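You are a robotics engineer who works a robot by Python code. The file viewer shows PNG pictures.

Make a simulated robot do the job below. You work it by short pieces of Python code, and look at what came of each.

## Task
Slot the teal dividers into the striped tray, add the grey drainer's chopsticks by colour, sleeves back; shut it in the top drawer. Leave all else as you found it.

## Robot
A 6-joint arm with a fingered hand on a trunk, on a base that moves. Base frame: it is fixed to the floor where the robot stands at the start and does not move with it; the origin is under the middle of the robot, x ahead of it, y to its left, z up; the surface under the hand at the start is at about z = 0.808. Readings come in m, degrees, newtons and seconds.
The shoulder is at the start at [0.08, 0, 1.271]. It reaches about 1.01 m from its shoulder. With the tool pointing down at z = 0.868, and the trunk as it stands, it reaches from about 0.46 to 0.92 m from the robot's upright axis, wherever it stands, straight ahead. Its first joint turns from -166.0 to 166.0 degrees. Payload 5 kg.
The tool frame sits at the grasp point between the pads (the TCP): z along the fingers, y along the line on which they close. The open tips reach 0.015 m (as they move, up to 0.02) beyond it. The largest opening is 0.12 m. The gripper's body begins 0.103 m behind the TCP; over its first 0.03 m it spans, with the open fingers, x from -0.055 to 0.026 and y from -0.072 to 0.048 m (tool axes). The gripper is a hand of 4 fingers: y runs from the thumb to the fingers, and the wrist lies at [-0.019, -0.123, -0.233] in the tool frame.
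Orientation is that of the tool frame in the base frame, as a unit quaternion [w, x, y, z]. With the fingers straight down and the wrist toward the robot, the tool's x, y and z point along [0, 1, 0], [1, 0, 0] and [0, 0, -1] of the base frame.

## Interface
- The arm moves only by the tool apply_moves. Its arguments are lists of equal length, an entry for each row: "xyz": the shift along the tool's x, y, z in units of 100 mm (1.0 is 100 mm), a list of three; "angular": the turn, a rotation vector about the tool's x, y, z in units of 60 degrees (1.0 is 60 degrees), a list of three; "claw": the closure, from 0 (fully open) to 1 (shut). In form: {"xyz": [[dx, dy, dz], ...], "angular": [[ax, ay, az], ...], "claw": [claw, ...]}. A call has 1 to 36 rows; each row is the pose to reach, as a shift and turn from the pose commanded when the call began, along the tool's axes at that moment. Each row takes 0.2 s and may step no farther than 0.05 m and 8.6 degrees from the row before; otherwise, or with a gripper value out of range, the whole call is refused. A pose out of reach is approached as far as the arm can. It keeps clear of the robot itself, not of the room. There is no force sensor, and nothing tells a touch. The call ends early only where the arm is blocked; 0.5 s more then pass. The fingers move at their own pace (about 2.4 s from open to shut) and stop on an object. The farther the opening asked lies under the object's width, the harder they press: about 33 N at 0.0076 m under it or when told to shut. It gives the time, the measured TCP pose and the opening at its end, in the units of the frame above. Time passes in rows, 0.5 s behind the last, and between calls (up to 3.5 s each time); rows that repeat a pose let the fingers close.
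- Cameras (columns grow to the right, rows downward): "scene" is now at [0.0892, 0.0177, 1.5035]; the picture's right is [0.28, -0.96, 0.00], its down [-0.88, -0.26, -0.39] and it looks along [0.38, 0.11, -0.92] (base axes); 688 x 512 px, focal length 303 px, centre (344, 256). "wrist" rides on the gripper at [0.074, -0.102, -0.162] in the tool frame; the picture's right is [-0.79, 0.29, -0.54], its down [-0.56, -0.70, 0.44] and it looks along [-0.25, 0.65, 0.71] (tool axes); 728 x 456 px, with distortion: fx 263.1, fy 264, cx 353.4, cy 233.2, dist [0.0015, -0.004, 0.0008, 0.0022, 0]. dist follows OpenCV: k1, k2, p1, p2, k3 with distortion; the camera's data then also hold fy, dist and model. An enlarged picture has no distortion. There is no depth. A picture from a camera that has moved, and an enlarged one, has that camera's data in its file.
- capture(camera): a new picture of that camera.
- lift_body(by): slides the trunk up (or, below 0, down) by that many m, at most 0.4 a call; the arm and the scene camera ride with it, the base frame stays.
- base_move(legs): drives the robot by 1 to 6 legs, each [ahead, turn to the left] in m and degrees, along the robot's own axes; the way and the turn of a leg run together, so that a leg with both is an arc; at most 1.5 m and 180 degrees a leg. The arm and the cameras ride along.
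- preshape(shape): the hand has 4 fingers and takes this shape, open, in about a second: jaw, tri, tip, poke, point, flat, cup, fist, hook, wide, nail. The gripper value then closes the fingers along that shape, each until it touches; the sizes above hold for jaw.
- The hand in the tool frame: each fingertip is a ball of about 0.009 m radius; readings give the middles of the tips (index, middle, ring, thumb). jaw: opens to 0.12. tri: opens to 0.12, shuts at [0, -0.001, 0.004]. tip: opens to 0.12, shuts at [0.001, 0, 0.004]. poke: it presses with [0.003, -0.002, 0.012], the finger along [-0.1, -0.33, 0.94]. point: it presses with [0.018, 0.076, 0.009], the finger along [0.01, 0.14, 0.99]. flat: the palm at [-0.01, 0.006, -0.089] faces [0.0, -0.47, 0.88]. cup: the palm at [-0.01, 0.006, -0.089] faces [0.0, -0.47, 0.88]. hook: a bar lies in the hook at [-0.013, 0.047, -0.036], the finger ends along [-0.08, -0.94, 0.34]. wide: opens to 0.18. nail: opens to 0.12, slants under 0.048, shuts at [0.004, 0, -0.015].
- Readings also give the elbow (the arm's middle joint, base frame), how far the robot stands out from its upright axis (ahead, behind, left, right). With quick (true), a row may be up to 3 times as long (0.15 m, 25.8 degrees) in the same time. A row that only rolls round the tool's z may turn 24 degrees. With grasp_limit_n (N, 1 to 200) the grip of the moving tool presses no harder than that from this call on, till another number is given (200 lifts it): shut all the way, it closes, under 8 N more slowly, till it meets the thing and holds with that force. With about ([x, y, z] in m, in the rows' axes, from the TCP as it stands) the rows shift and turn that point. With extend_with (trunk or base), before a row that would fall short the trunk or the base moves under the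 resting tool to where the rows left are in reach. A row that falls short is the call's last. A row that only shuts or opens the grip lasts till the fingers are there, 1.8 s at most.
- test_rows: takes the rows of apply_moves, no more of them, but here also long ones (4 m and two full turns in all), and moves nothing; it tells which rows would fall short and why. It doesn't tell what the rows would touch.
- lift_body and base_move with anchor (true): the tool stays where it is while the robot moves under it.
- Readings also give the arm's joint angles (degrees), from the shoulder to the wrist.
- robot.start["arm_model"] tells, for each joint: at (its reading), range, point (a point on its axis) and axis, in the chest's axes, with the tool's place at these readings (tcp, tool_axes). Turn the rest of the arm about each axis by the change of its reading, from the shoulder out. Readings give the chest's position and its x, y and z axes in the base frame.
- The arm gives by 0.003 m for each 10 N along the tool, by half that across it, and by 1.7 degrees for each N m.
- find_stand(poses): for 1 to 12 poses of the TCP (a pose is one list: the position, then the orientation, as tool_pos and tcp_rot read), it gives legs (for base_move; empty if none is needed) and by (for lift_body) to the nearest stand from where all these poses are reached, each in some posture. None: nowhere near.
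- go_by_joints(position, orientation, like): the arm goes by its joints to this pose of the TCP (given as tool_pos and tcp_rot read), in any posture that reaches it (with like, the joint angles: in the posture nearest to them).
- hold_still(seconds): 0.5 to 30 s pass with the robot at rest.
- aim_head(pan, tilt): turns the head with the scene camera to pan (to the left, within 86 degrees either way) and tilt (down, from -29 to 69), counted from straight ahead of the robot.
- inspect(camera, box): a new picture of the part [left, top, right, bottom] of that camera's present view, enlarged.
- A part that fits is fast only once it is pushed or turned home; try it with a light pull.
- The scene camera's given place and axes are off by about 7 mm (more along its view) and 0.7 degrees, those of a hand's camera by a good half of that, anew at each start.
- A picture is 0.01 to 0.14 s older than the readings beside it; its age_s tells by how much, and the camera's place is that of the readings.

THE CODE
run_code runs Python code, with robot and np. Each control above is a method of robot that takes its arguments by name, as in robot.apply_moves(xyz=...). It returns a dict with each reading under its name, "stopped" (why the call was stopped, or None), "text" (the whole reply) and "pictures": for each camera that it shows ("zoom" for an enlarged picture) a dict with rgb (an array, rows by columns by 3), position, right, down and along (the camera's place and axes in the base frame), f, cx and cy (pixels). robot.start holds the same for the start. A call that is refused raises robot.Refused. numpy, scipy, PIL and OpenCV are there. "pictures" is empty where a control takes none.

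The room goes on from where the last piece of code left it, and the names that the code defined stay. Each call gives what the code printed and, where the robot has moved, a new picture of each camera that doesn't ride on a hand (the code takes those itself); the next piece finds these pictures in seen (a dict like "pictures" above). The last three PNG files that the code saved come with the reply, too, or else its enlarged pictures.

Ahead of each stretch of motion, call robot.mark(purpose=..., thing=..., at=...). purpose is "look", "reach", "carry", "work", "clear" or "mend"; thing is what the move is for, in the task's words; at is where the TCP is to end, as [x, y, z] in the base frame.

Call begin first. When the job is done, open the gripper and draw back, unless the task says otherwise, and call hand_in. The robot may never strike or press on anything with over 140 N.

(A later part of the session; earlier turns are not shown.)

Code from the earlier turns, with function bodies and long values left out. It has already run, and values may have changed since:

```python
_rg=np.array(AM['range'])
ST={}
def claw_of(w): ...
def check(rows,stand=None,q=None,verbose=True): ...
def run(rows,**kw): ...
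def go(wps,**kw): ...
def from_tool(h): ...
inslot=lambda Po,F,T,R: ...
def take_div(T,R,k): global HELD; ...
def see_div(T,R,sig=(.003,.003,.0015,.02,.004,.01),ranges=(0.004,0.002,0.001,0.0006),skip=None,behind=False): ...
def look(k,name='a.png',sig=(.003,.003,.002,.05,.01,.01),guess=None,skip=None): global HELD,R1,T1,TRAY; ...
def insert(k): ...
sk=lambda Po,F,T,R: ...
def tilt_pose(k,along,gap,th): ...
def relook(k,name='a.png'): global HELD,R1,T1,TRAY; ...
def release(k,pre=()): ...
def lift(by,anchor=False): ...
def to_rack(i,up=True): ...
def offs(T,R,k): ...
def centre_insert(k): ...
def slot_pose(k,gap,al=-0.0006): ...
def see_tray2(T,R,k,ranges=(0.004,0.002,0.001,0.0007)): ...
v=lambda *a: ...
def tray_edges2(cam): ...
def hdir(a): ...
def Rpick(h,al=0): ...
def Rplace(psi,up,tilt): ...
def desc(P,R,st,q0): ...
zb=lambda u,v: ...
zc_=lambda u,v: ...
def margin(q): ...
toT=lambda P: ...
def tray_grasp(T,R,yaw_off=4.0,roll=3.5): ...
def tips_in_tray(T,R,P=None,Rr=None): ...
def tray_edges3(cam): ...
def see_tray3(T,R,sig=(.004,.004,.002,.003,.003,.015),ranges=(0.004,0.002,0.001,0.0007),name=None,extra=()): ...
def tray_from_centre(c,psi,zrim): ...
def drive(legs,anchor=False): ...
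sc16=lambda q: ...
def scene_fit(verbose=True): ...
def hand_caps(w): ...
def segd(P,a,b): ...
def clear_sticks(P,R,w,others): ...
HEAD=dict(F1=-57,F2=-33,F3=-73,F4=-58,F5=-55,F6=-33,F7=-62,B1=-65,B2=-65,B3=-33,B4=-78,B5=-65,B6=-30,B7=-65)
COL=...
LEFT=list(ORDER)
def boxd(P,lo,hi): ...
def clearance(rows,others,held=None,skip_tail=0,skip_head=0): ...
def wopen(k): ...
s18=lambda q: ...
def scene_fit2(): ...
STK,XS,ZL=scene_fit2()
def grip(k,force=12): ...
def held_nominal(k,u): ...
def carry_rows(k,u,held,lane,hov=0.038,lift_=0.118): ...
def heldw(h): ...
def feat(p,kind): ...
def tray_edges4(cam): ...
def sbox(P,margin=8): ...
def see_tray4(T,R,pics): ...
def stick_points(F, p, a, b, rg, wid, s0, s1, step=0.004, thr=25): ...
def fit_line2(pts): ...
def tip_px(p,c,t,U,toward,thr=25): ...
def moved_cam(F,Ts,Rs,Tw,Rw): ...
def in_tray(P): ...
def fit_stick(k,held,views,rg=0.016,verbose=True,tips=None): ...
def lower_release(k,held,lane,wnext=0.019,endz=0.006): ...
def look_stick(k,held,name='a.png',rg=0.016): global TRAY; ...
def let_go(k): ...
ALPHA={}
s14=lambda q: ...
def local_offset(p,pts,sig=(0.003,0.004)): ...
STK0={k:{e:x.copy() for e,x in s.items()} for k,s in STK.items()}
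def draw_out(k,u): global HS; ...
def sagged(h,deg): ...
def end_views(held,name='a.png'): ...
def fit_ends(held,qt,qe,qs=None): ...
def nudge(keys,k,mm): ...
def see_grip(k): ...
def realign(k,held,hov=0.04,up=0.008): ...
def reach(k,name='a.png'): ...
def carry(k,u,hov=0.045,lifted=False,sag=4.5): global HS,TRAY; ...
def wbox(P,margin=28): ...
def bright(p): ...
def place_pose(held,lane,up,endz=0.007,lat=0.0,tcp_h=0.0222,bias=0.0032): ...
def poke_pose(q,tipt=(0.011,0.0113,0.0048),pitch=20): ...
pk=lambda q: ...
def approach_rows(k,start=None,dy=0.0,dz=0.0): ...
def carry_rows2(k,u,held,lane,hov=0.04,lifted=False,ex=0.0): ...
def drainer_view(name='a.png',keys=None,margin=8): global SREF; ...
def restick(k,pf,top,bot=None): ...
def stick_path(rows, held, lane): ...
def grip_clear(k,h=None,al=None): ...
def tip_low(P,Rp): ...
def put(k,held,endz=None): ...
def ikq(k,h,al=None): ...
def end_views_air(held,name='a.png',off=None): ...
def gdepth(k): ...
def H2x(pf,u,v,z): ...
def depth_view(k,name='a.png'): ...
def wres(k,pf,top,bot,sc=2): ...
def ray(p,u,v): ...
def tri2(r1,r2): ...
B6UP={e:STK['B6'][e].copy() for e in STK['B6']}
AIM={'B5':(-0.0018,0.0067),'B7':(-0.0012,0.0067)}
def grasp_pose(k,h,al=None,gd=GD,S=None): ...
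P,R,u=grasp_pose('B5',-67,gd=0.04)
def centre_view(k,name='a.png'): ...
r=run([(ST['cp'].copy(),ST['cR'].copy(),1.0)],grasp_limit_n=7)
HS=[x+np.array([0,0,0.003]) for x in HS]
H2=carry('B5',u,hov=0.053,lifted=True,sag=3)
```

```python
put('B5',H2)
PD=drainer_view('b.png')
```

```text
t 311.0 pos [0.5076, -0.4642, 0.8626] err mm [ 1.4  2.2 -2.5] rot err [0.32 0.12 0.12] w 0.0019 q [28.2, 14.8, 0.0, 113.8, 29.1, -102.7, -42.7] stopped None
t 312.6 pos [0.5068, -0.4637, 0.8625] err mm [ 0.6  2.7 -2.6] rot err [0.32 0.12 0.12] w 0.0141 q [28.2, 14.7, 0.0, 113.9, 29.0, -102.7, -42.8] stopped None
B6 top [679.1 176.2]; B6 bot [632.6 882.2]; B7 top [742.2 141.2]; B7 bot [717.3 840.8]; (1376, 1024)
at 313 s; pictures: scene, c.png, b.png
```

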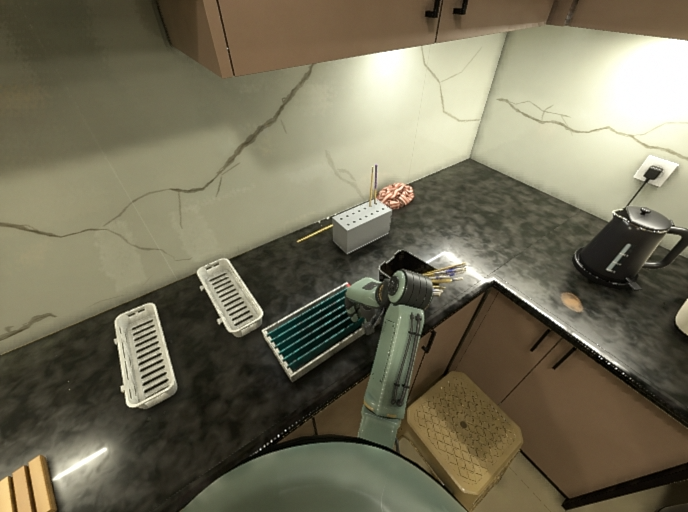

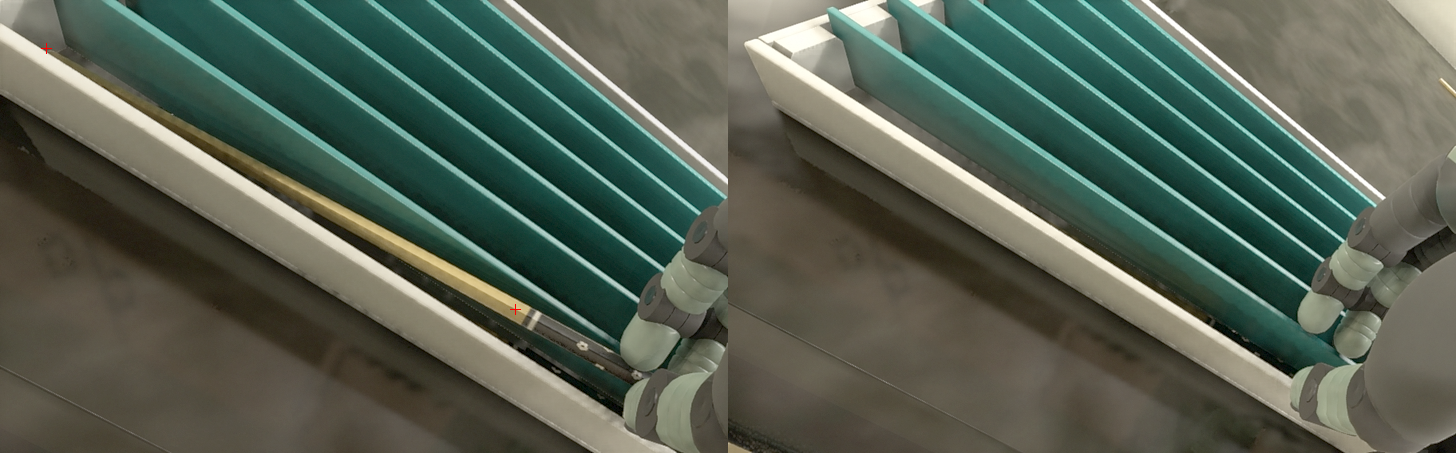

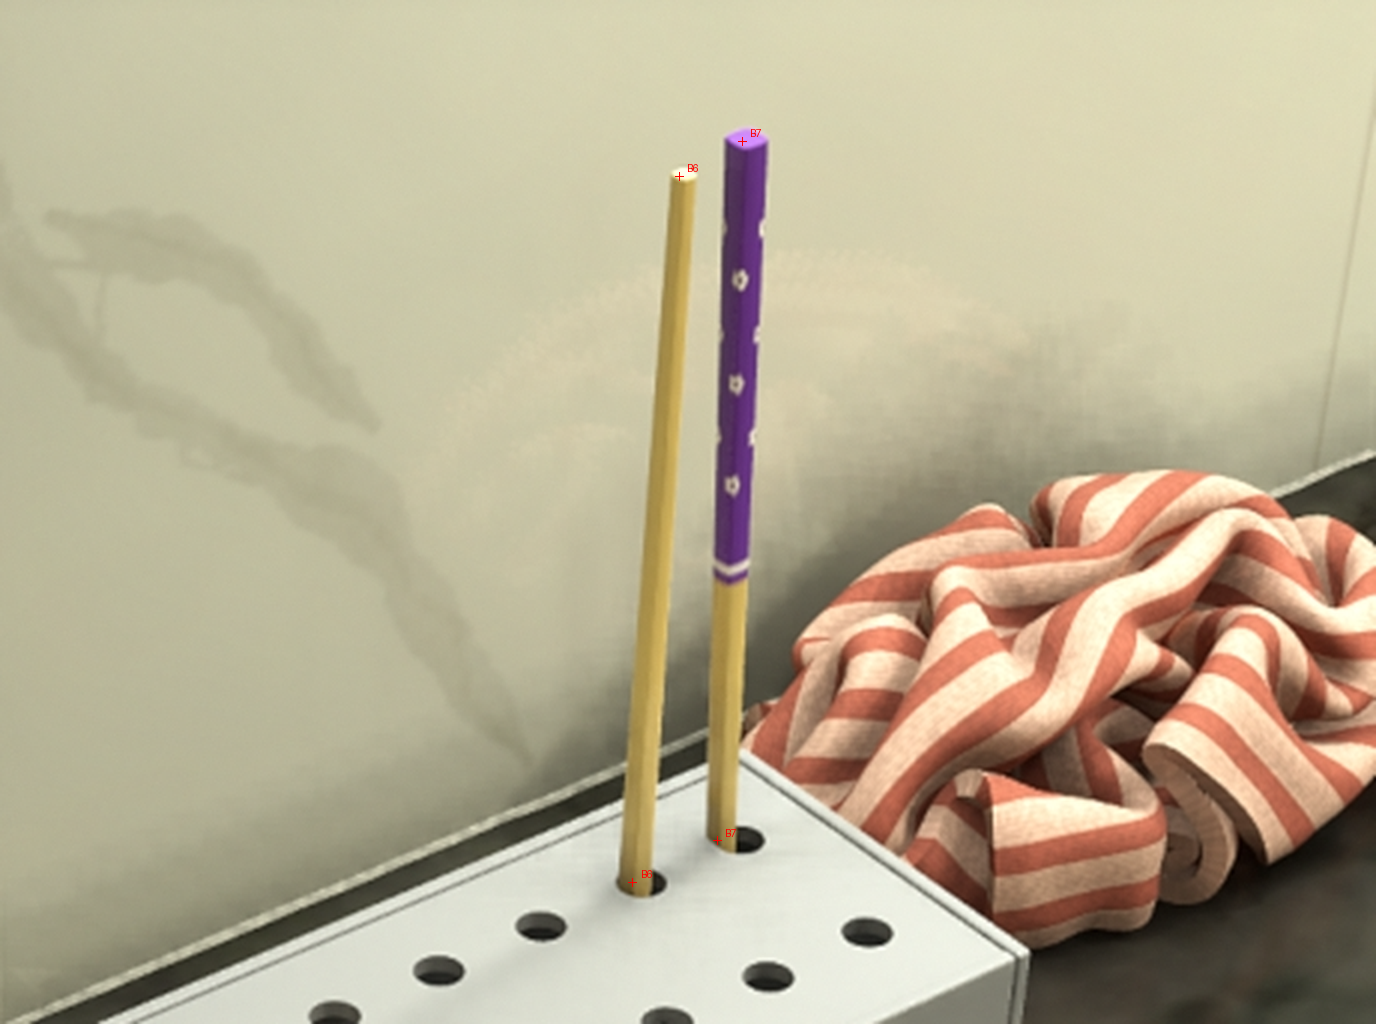

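```python
o6=B6UP['top']-STK0['B6']['top'];print(o6)
for k in LEFT:
    for e in ('top','bot','hole'): STK[k][e]=STK0[k][e]+o6
for h in (-45,-40,-35,-30,-25):
    HEAD['B6']=h
    for al in (7,10):
        ALPHA['B6']=al
        rows=approach_rows('B6');P,R,u_=grasp_pose('B6',h,gd=0.04)
        Q,e=check(rows+[(P,R,0.8),(P-u_*0.06,R,0.8),(P-u_*0.128,R,0.8)],verbose=False)
        print(h,al,{k:float(v) for k,v in grip_clear('B6',h).items()},'err %.4f'%e,Q[-3].round(0),Q[-1].round(0))
print(_rg)
```

```text
[ 0.0024 -0.      0.0015]
-45 7 {'B7': 0.7} err 0.7644 [  6.  66.   0.  10. -95. -46. 172.] [   1.  124.    0.    2. -102.  -82.  172.]
-45 10 {'B7': 0.1} err 0.0401 [  6.  68.   0.   9. -91. -46. 172.] [  6.  67.   0.  31. -73. -51. 156.]
-40 7 {'B7': -0.2} err 0.0981 [  8.  60.   0.  24. -88. -40. 172.] [  7.  62.   0.  40. -69. -45. 152.]
-40 10 {'B7': -0.8} err 0.0670 [  7.  62.   0.  20. -86. -41. 172.] [  7.  63.   0.  41. -65. -47. 147.]
-35 7 {'B7': -1.4} err 0.0468 [  9.  61.   0.  21. -91. -35. 172.] [  9.  59.   0.  46. -61. -41. 144.]
-35 10 {'B7': -2.0} err 0.0000 [  9.  60.   0.  25. -83. -35. 171.] [  9.  60.   0.  47. -57. -43. 138.]
-30 7 {'B7': -2.9} err 0.0000 [ 11.  56.   0.  31. -83. -29. 171.] [ 11.  57.   0.  51. -53. -37. 135.]
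-30 10 {'B7': -3.4} err 0.0000 [ 11.  56.   0.  34. -74. -30. 160.] [ 11.  58.   0.  51. -49. -39. 130.]
-25 7 {'B7': -4.3} err 0.0000 [ 13.  54.   0.  36. -76. -22. 162.] [ 13.  56.   0.  53. -43. -33. 126.]
-25 10 {'B7': -4.9} err 0.0000 [ 13.  54.   0.  38. -65. -24. 150.] [ 13.  57.   0.  54. -39. -36. 120.]
[[-164.  164.]
 [ -66.  124.]
 [   0.    0.]
 [   2.  147.]
 [-164.  164.]
 [-115.  115.]
 [-172.  172.]]
at 313 s; pictures: none, as the robot has not moved
```

```python
HEAD['B6']=-30;ALPHA['B6']=8.5
reach('B6')
```

```text
rows 19 ikerr 0.0000 maxstep [ 2.  4.  9. 15.  7. 21.] q4min 54 q6 -103..-31 {'hand-tray': 17, 'hand-sticks': 28}
t 317.0 pos [0.7974, -0.7548, 1.0422] err mm [ 0.2  0.8 -3.6] rot err [ 0.34 -0.04 -0.02] w 0.014 q [11.1, 45.5, 0.0, 53.9, -60.3, -32.7, 144.3] stopped None
[[0.0109, 0.0163, 0.0056], [-0.0106, 0.0174, 0.0048], [-0.0327, -0.0092, -0.0655], [-0.0001, -0.018, 0.0044]]
at 317 s; pictures: scene, a.png
```

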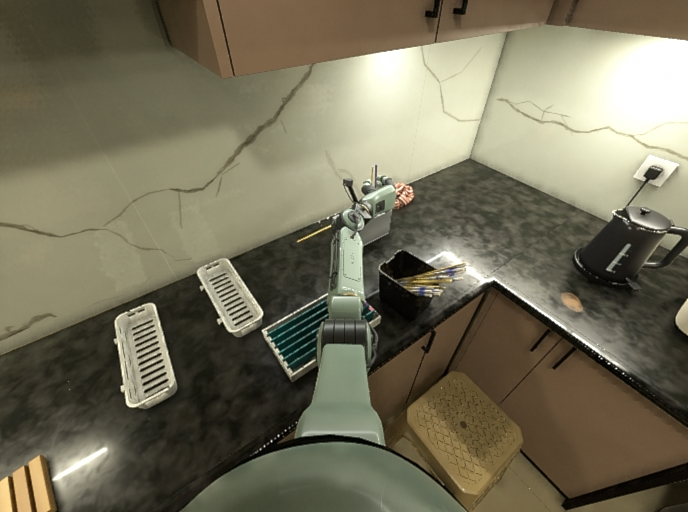

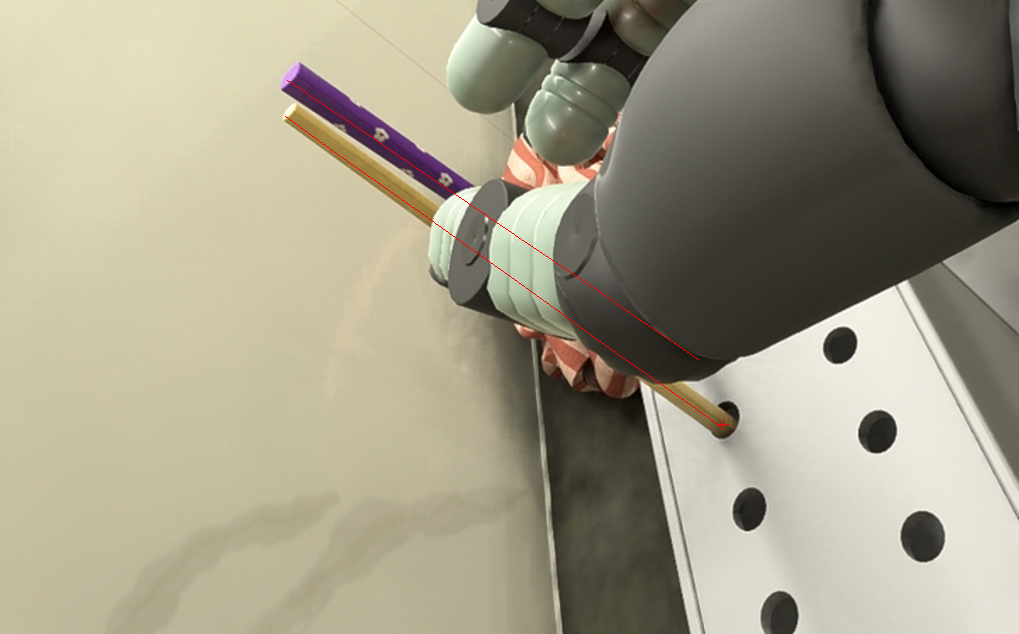

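```python
d=ST['cR'][:,1]*0.0013; d[2]=0
for k in LEFT:
    for e in ('top','bot','hole'): STK[k][e]=STK[k][e]+d
u=grip('B6',force=7.5)
centre_view('B6')
```

```text
t 319.7 pos [0.8329, -0.7771, 1.0349] err mm [ 2.1 -0.6 -4.8] rot err [0.2  0.   0.15] w 0.0 q [10.8, 56.7, 0.0, 30.4, -80.2, -28.7, 167.3] stopped None
[[0.011, 0.0086, 0.0047], [-0.0129, 0.0093, 0.0042], [-0.0328, -0.0078, -0.0721], [-0.0006, -0.01, 0.0036]]
at 320 s; pictures: scene, a.png
```

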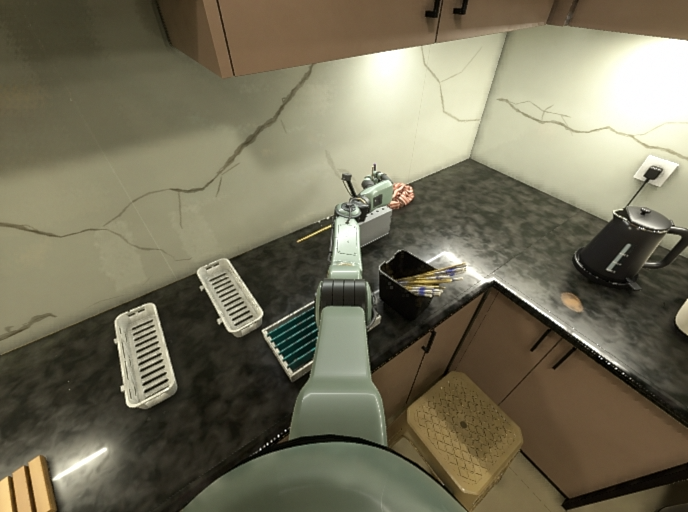

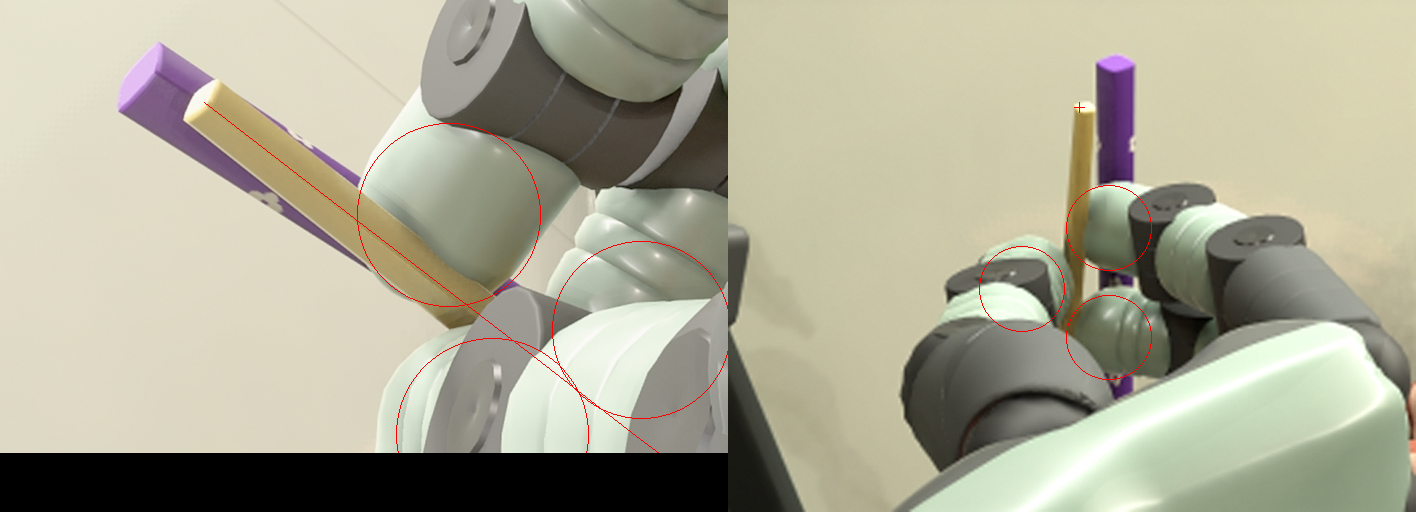

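```python
draw_out('B6',u)
print(ST['r']['fingertips'])
end_views_air(HS,name='b.png',off=np.array([0.0022,0,0.0016])+d)
```

```text
t 321.3 pos [0.8323, -0.7744, 1.1639] err mm [ 0.7  2.2 -3.8] rot err [0.39 0.12 0.14] w 0.0 q [10.7, 57.5, 0.0, 50.5, -50.5, -37.9, 132.2] stopped None
[[0.011, 0.0086, 0.0047], [-0.0129, 0.0093, 0.0042], [-0.0333, -0.0047, -0.0778], [-0.0006, -0.01, 0.0036]]
predicted [201.9446 227.518 ] [599.6946 228.5955] [1002.3766  235.1314]
at 321 s; pictures: scene, a.png, b.png
```

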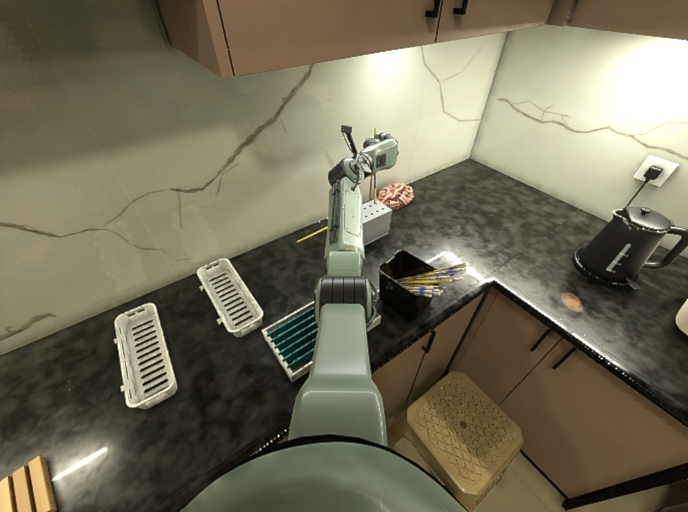

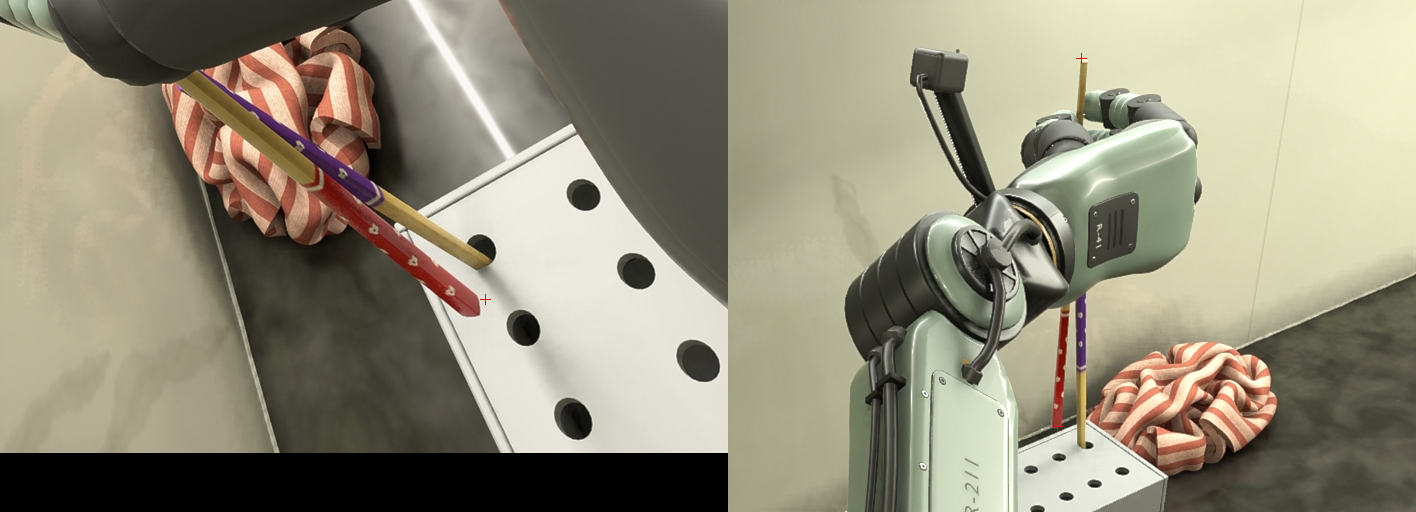

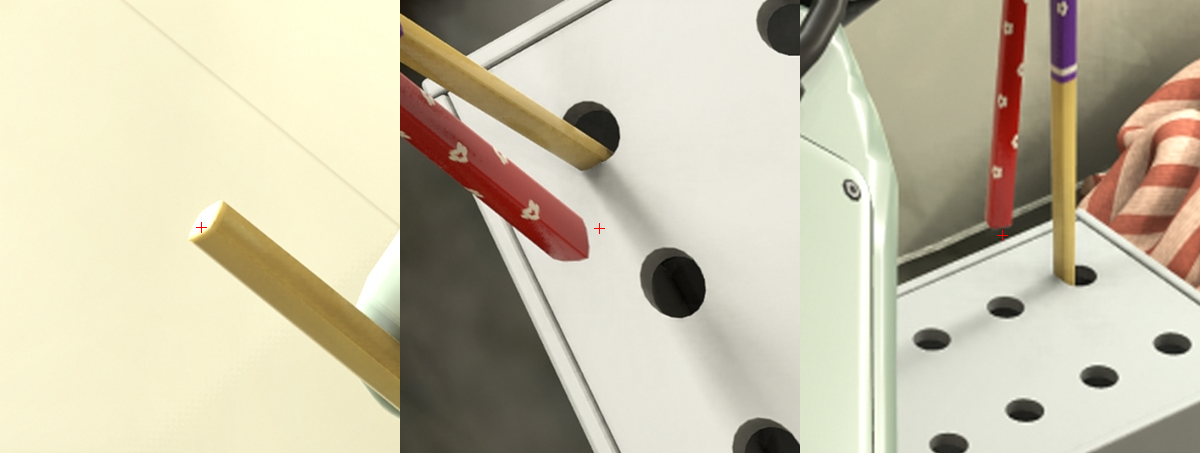

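```python
COL['B6']='red'
HS=fit_ends(HS,(207,221),(571,241),(998,222))
H=carry('B6',u,hov=0.053,lifted=True,sag=2.5)
```

```text
dy -0.6 dz 0.7 yaw -0.4 pitch -1.3 slide 0.5 len -0.1 sd [0.8 1.1] [ 0.2  0.3 -0.3 -0.4  0.2 -0.1 -0.1  0.1  0.  -0.4 -1.2  0.5] | grip end [535.  349.3 366.3] free end [535.1 355.6 106.4]
rows 21 ikerr 0.0000 maxstep [ 2.  6. 13.  8.  4. 12.] q4min 50 q6 -104..-37 {'stick-drainer': 29, 'stick-sticks': 20}
t 325.9 pos [0.6431, -0.2972, 0.9142] err mm [ 0.6  1.1 -3. ] rot err [ 0.41 -0.1   0.08] w 0.0 q [-0.6, 17.7, 0.0, 119.8, 14.8, -102.5, -19.3] stopped None
[[0.011, 0.0086, 0.0047], [-0.0113, 0.0096, 0.0054], [-0.0333, -0.0047, -0.0778], [-0.0006, -0.01, 0.0036]]
tray [ 0.4959 -0.2341  0.8426] [  0.32  -0.03 -91.35] n 284 inl 0.87 med 0.157 d [ 1.8 -0.2  1.1  0.3 -0.  -0. ]
tray [ 0.4982 -0.233   0.8384] [ -0.13  -0.09 -91.38] n 489 inl 0.91 med 0.149 d [ 0.7  2.  -3.5 -0.1 -0.1 -0.1]
few points 0 4
few points 2 5
stick: dy -0.0 dz -0.1 yaw -0.1 pitch -0.3 slide 0.0 sd end mm [5.  9.2] cost 0.0 n [10] | grip end [ 21.1 148.5  77.3] free end [276.4 148.2  28.4]
predicted [202.5932 228.0848] [597.5617 225.1135] [994.4168 233.2327]
at 326 s; pictures: scene, a.png
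```

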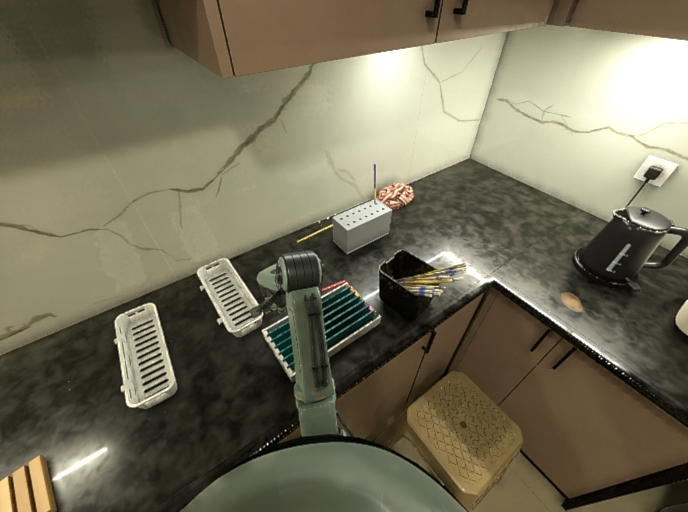

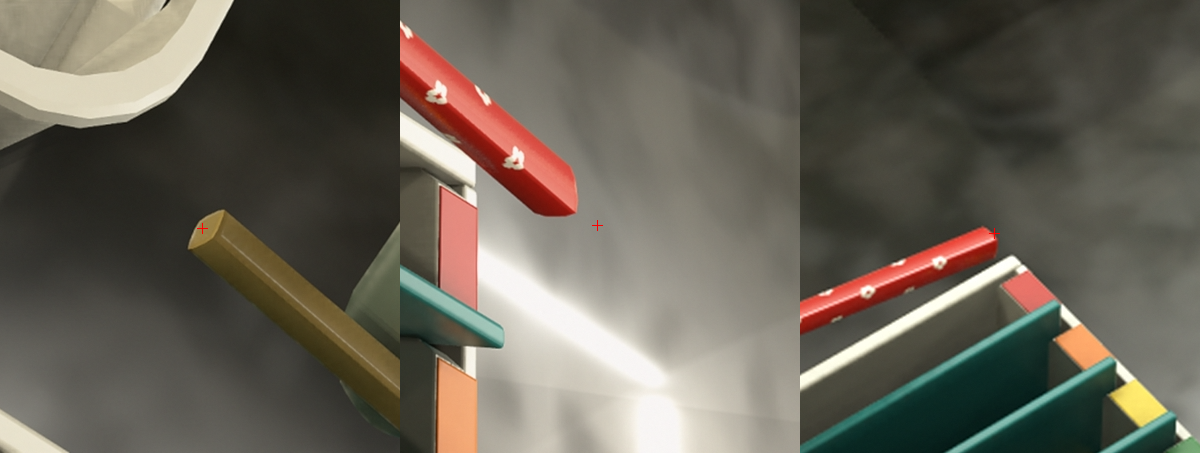

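```python
H2=fit_ends(HS,(206,229),(554,190),(989,239))
P,Rp=place_pose(H2,6,False,endz=0.0105,tcp_h=0.024)
_=clearance([(P,Rp,claw_of(0.02))],[],H2)
```

```text
dy -0.3 dz 0.3 yaw 0.9 pitch -1.4 slide -0.1 len 0.3 sd [0.8 1.1] [ 0.5  0.1  0.6 -0.4 -0.   0.3  0.   0.2  0.1  0.2 -1.   0.3] | grip end [ 21.4 147.6  78.5] free end [276.  151.7  24.5]
rows 1 ikerr 0.0000 maxstep [1. 5. 3. 3. 8. 2.] q4min 117 q6 -102..-94 {'hand-basket': 17, 'hand-tray': 4, 'stick-counter': 14, 'stick-tray': -4}
at 326 s; pictures: none, as the robot has not moved
```

```python
put('B6',H2)
PD=drainer_view('b.png',margin=14)
```

```text
via used: clearance 3.7 -> 6.3 mm
t 327.2 pos [0.6436, -0.2982, 0.8649] err mm [ 1.6  1.2 -2. ] rot err [0.48 0.   0.16] w 0.0 q [-1.8, 12.9, 0.0, 116.9, 11.8, -94.0, -21.0] stopped None
t 328.7 pos [0.6436, -0.2982, 0.8651] err mm [ 1.6  1.2 -1.8] rot err [ 0.48 -0.16  0.16] w 0.0139 q [-1.8, 12.9, 0.0, 116.9, 11.8, -93.9, -21.1] stopped None
B7 top [696.4 211.3]; B7 bot [675.2 806.5]; (1376, 1024)
at 329 s; pictures: scene, c.png, b.png
```

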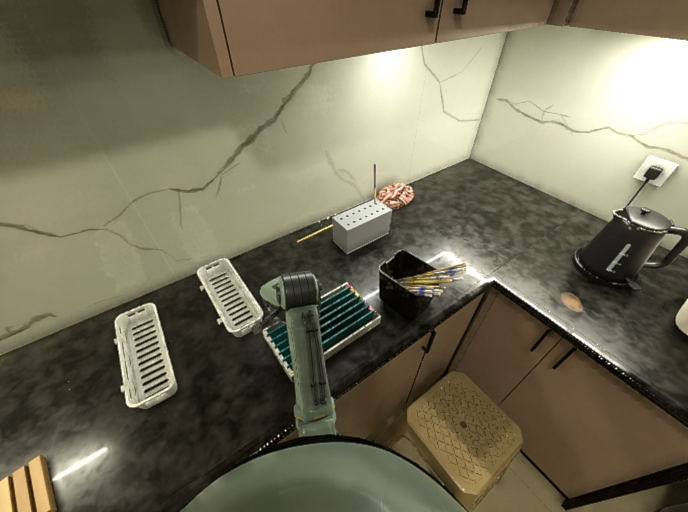

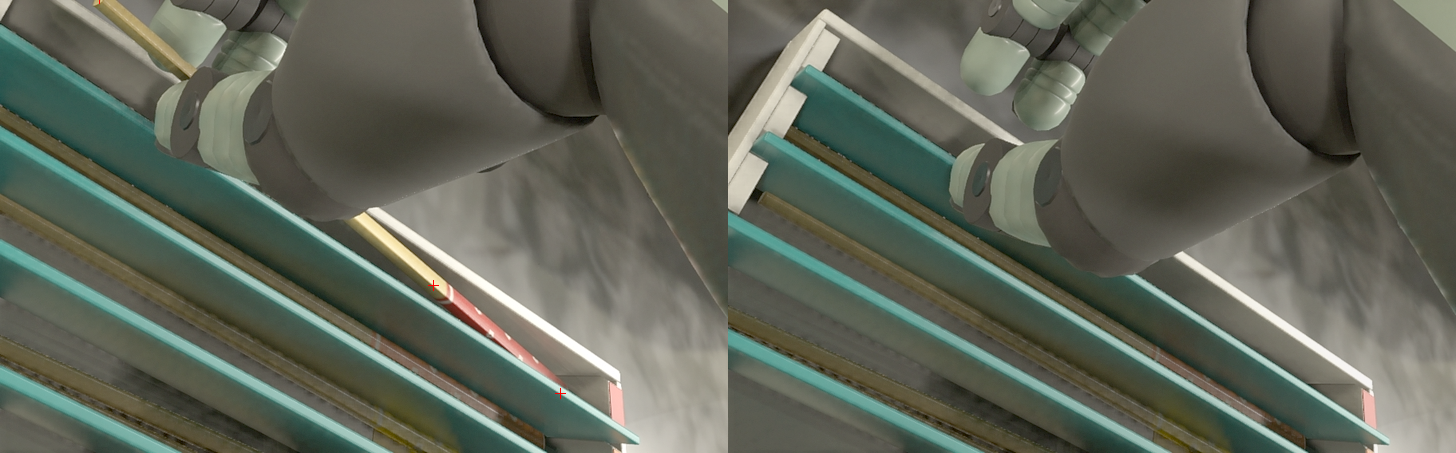

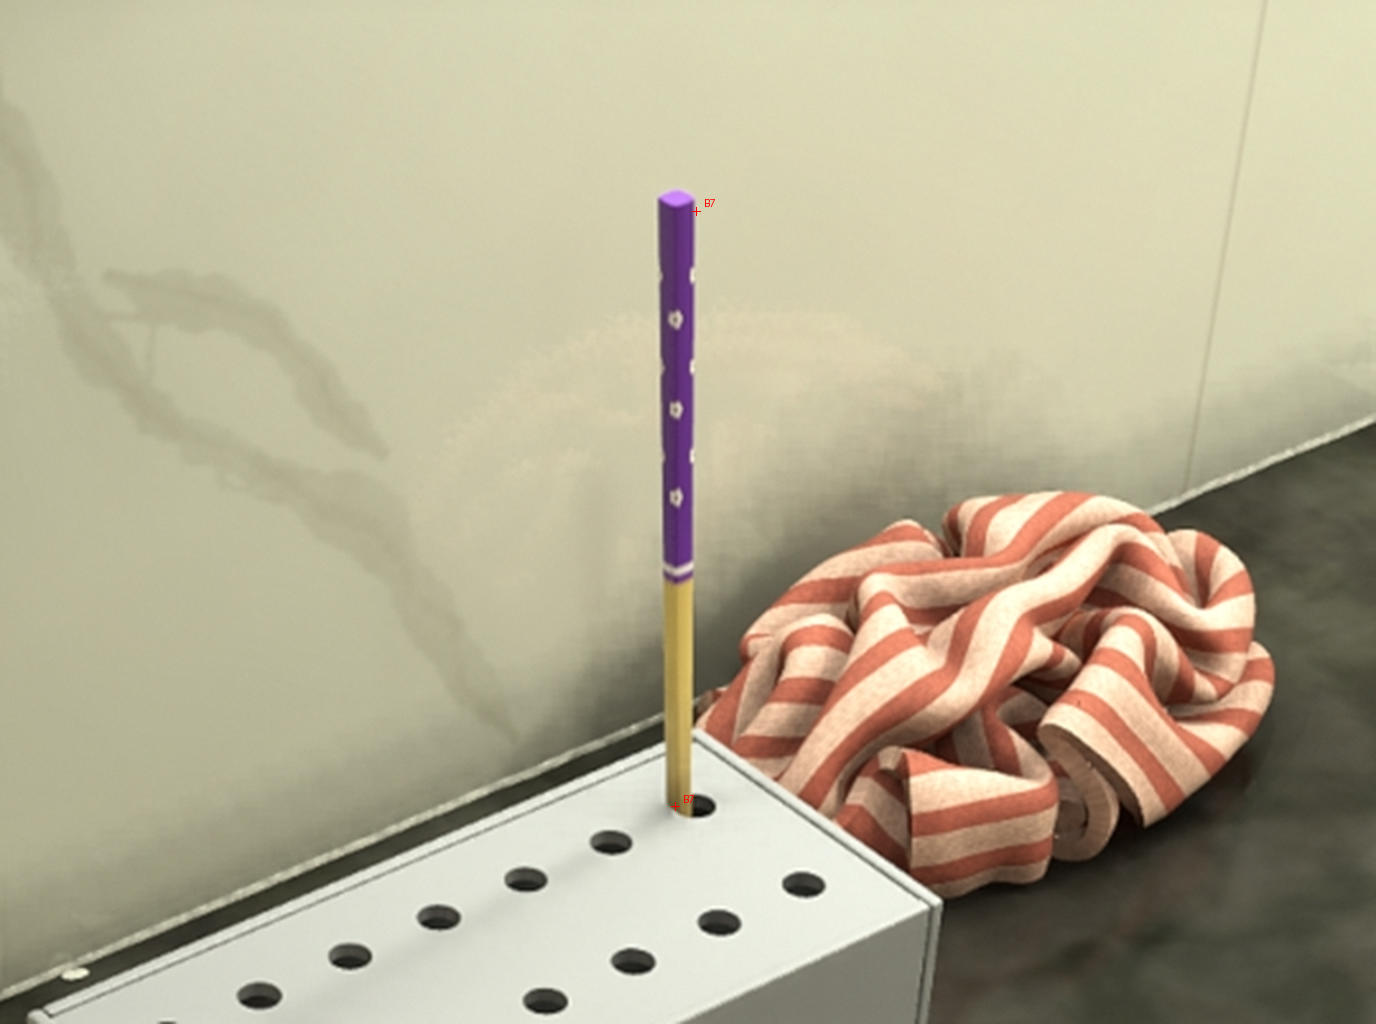

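```python
restick('B7',PD,(677-4,199+1),(679-4,807))
for e in ('top','bot','hole'): STK['B7'][e]=STK0['B7'][e]+np.array([0.0032,-0.0031,0.0001])
print(STK['B7']);AIM['B7']=(0.0012,0.0062)
for h in (-80,-75,-70,-67,-62):
    HEAD['B7']=h
    for al in (7,10):
        ALPHA['B7']=al
        rows=approach_rows('B7');P,R,u_=grasp_pose('B7',h,gd=0.04)
        Q,e=check(rows+[(P,R,0.8),(P-u_*0.06,R,0.8),(P-u_*0.128,R,0.8)],verbose=False)
        print(h,al,'err %.4f'%e,Q[-4].round(0),Q[-3].round(0),Q[-1].round(0))
```

```text
B7 top moved [7.  0.6 0. ]
B7 bot moved [-0.1  0.2  0. ] rel hole [2.6 2.2 0. ]
{'top': array([ 0.8458, -0.7981,  1.0776]), 'bot': array([ 0.8352, -0.8035,  0.9225]), 'hole': array([ 0.8326, -0.8057,  0.9225])}
-80 7 err 0.0000 [ 11.  52.   0.  48. -14. -17. -76.] [ 13.  62.   0.  26. -20.  -5. -70.] [ 13.  64.   0.  43.  -6. -24. -84.]
-80 10 err 0.0000 [ 11.  52.   0.  48. -11. -21. -77.] [ 13.  62.   0.  27. -11.  -9. -77.] [ 13.  65.   0.  42.  -5. -27. -83.]
-75 7 err 0.0000 [ 13.  50.   0.  51.  10. -19. -99.] [  15.   60.    0.   30.   33.   -9. -123.] [ 14.  63.   0.  45.  10. -26. -99.]
-75 10 err 0.0000 [ 13.  51.   0.  51.   8. -23. -96.] [  15.   61.    0.   31.   24.  -12. -112.] [ 15.  64.   0.  44.   9. -29. -96.]
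-70 7 err 0.0000 [  16.   50.    0.   52.   28.  -22. -117.] [  17.   60.    0.   31.   55.  -14. -145.] [  16.   63.    0.   45.   23.  -28. -112.]
-70 10 err 0.0000 [  16.   51.    0.   52.   24.  -26. -112.] [  17.   61.    0.   31.   45.  -17. -133.] [  16.   64.    0.   45.   22.  -31. -108.]
-67 7 err 0.0000 [  17.   50.    0.   52.   37.  -25. -126.] [  18.   60.    0.   30.   62.  -18. -153.] [  17.   63.    0.   45.   31.  -30. -119.]
-67 10 err 0.0000 [  17.   51.    0.   53.   32.  -28. -120.] [  18.   61.    0.   30.   53.  -20. -142.] [  17.   65.    0.   44.   28.  -33. -115.]
-62 7 err 0.0000 [  19.   50.    0.   51.   48.  -30. -137.] [  20.   62.    0.   26.   73.  -24. -165.] [  19.   64.    0.   43.   42.  -34. -129.]
-62 10 err 0.0000 [  19.   51.    0.   52.   44.  -32. -130.] [  20.   63.    0.   26.   65.  -25. -155.] [  19.   66.    0.   42.   39.  -36. -125.]
at 329 s; pictures: none, as the robot has not moved
```

```python
HEAD['B7']=-69;ALPHA['B7']=9
reach('B7')
```

```text
rows 15 ikerr 0.0000 maxstep [ 2.  4. 10.  7. 10. 11.] q4min 52 q6 -99..-25 {'hand-basket': 24, 'hand-tray': 16}
t 332.3 pos [0.827, -0.7591, 1.0424] err mm [ 1.  -2.  -2.3] rot err [0.29 0.19 0.02] w 0.0153 q [16.1, 50.6, 0.0, 51.7, 28.5, -25.0, -116.4] stopped None
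[[0.0112, 0.0184, 0.0059], [-0.0111, 0.0184, 0.0051], [-0.0333, -0.0092, -0.0658], [0.0001, -0.0197, 0.0042]]
at 332 s; pictures: scene, a.png
```

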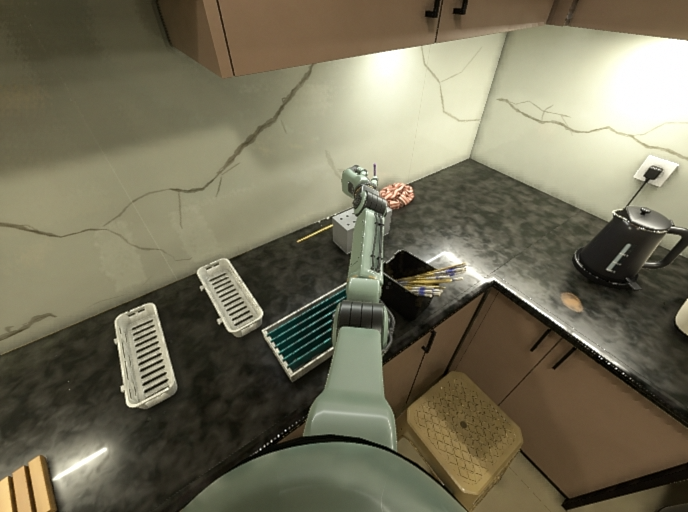

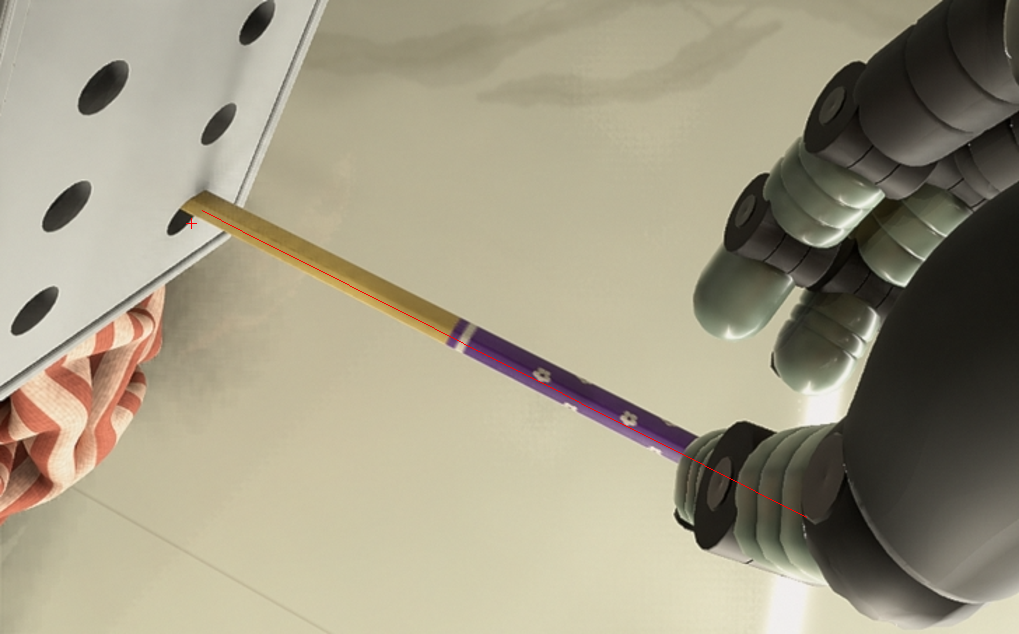

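```python
P,R,u=grasp_pose('B7',HEAD['B7'],gd=0.04)
robot.mark(purpose='reach',thing='purple chopstick',at=list(P))
r=go([(P-R[:,2]*0.02,R,None,0.35),(P,R,None,0.2)]);print(r['fingertips'])
centre_view('B7')
```

```text
t 333.5 pos [0.8421, -0.7946, 1.0344] err mm [ 2.3 -0.4 -4.3] rot err [0.19 0.06 0.02] w 0.0153 q [17.3, 60.9, 0.0, 29.6, 51.8, -16.5, -141.0] stopped None
[[0.0112, 0.0184, 0.0059], [-0.0111, 0.0184, 0.0051], [-0.0333, -0.0092, -0.0658], [0.0001, -0.0197, 0.0042]]
at 333 s; pictures: scene, a.png
```

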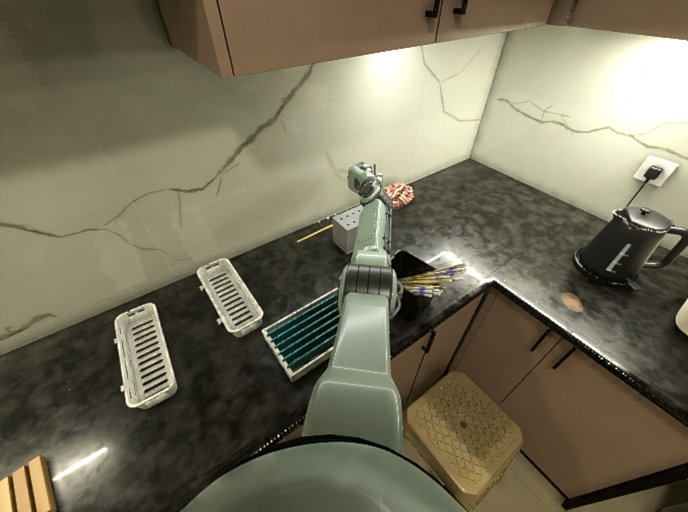

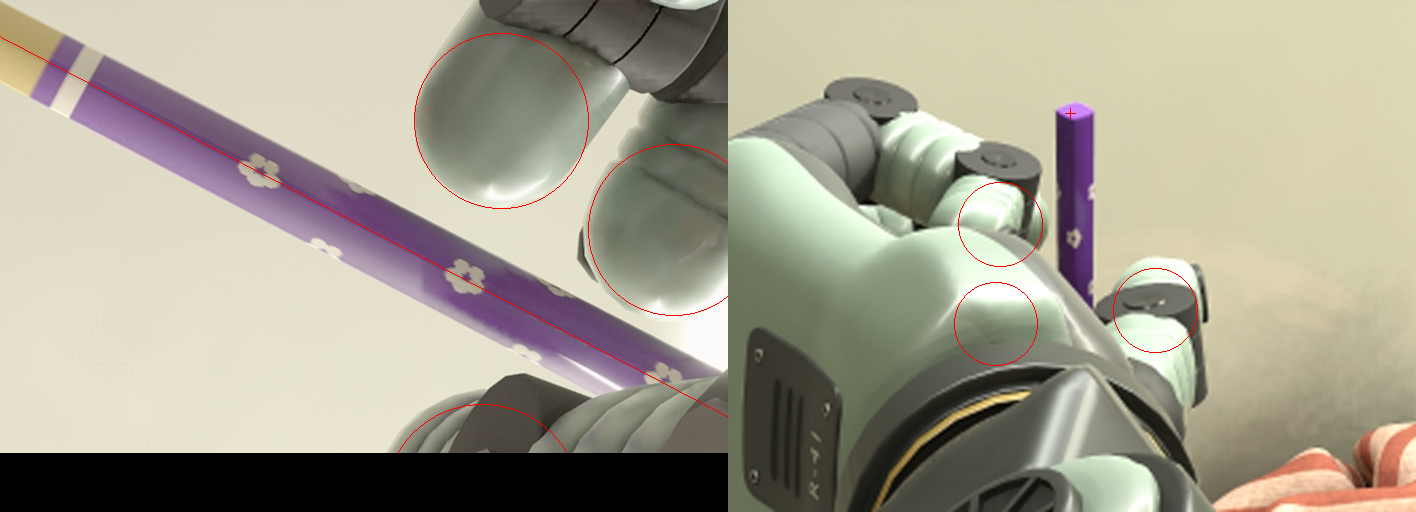

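```python
r=run([(ST['cp'].copy(),ST['cR'].copy(),1.0)],grasp_limit_n=7);print(r['fingertips'])
centre_view('B7')
```

```text
t 334.8 pos [0.8421, -0.7945, 1.034] err mm [ 2.3 -0.3 -4.7] rot err [0.42 0.1  0.01] w 0.0015 q [17.3, 60.9, 0.0, 29.6, 51.7, -16.6, -140.8] stopped None
[[0.0116, 0.0092, 0.0046], [-0.0121, 0.0094, 0.0028], [-0.0325, -0.0084, -0.0696], [0.0001, -0.0115, 0.0031]]
at 335 s; pictures: scene, a.png
```

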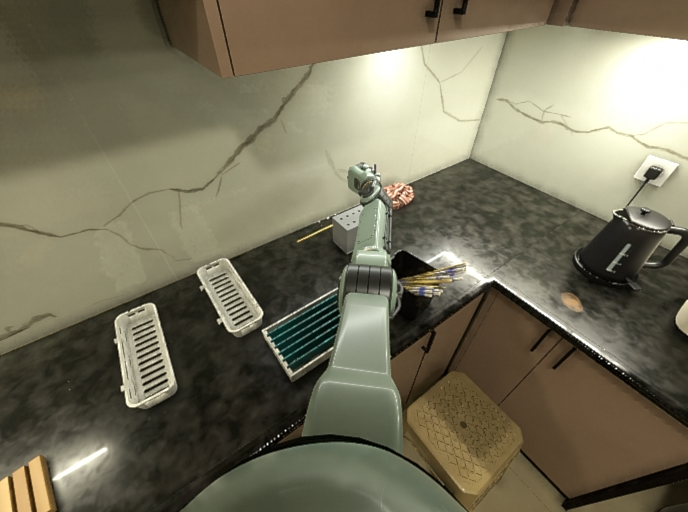

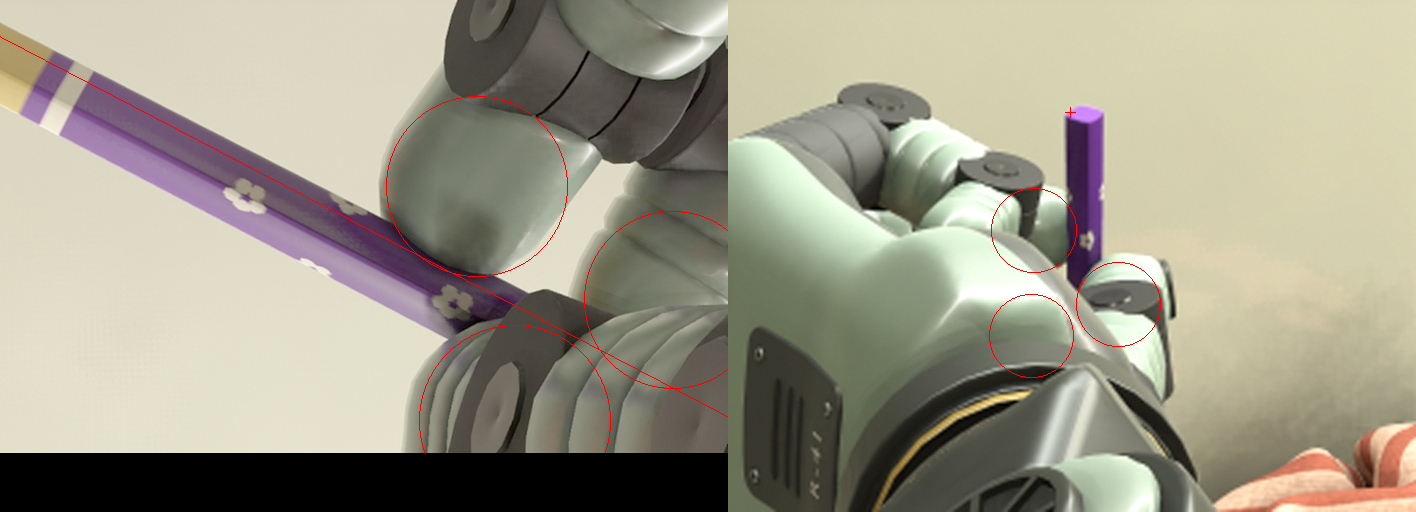

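```python
draw_out('B7',u)
print(ST['r']['fingertips'])
HS=[x+np.array([0,-0.001,0.003]) for x in HS]
end_views_air(HS,name='b.png',off=np.array([0.0032,-0.0031,0.0]))
```

```text
t 336.4 pos [0.8508, -0.791, 1.1612] err mm [ 2.3 -1.2 -5.2] rot err [0.51 0.23 0.01] w 0.0019 q [16.7, 64.3, 0.0, 43.9, 24.7, -30.6, -111.8] stopped None
[[0.0112, 0.0075, 0.0049], [-0.0118, 0.0093, 0.0051], [-0.0329, -0.0051, -0.0787], [0.0001, -0.0115, 0.0031]]
predicted [202.6296 227.3021] [604.7075 227.627 ] [996.0927 236.5594]
at 336 s; pictures: scene, a.png, b.png
```

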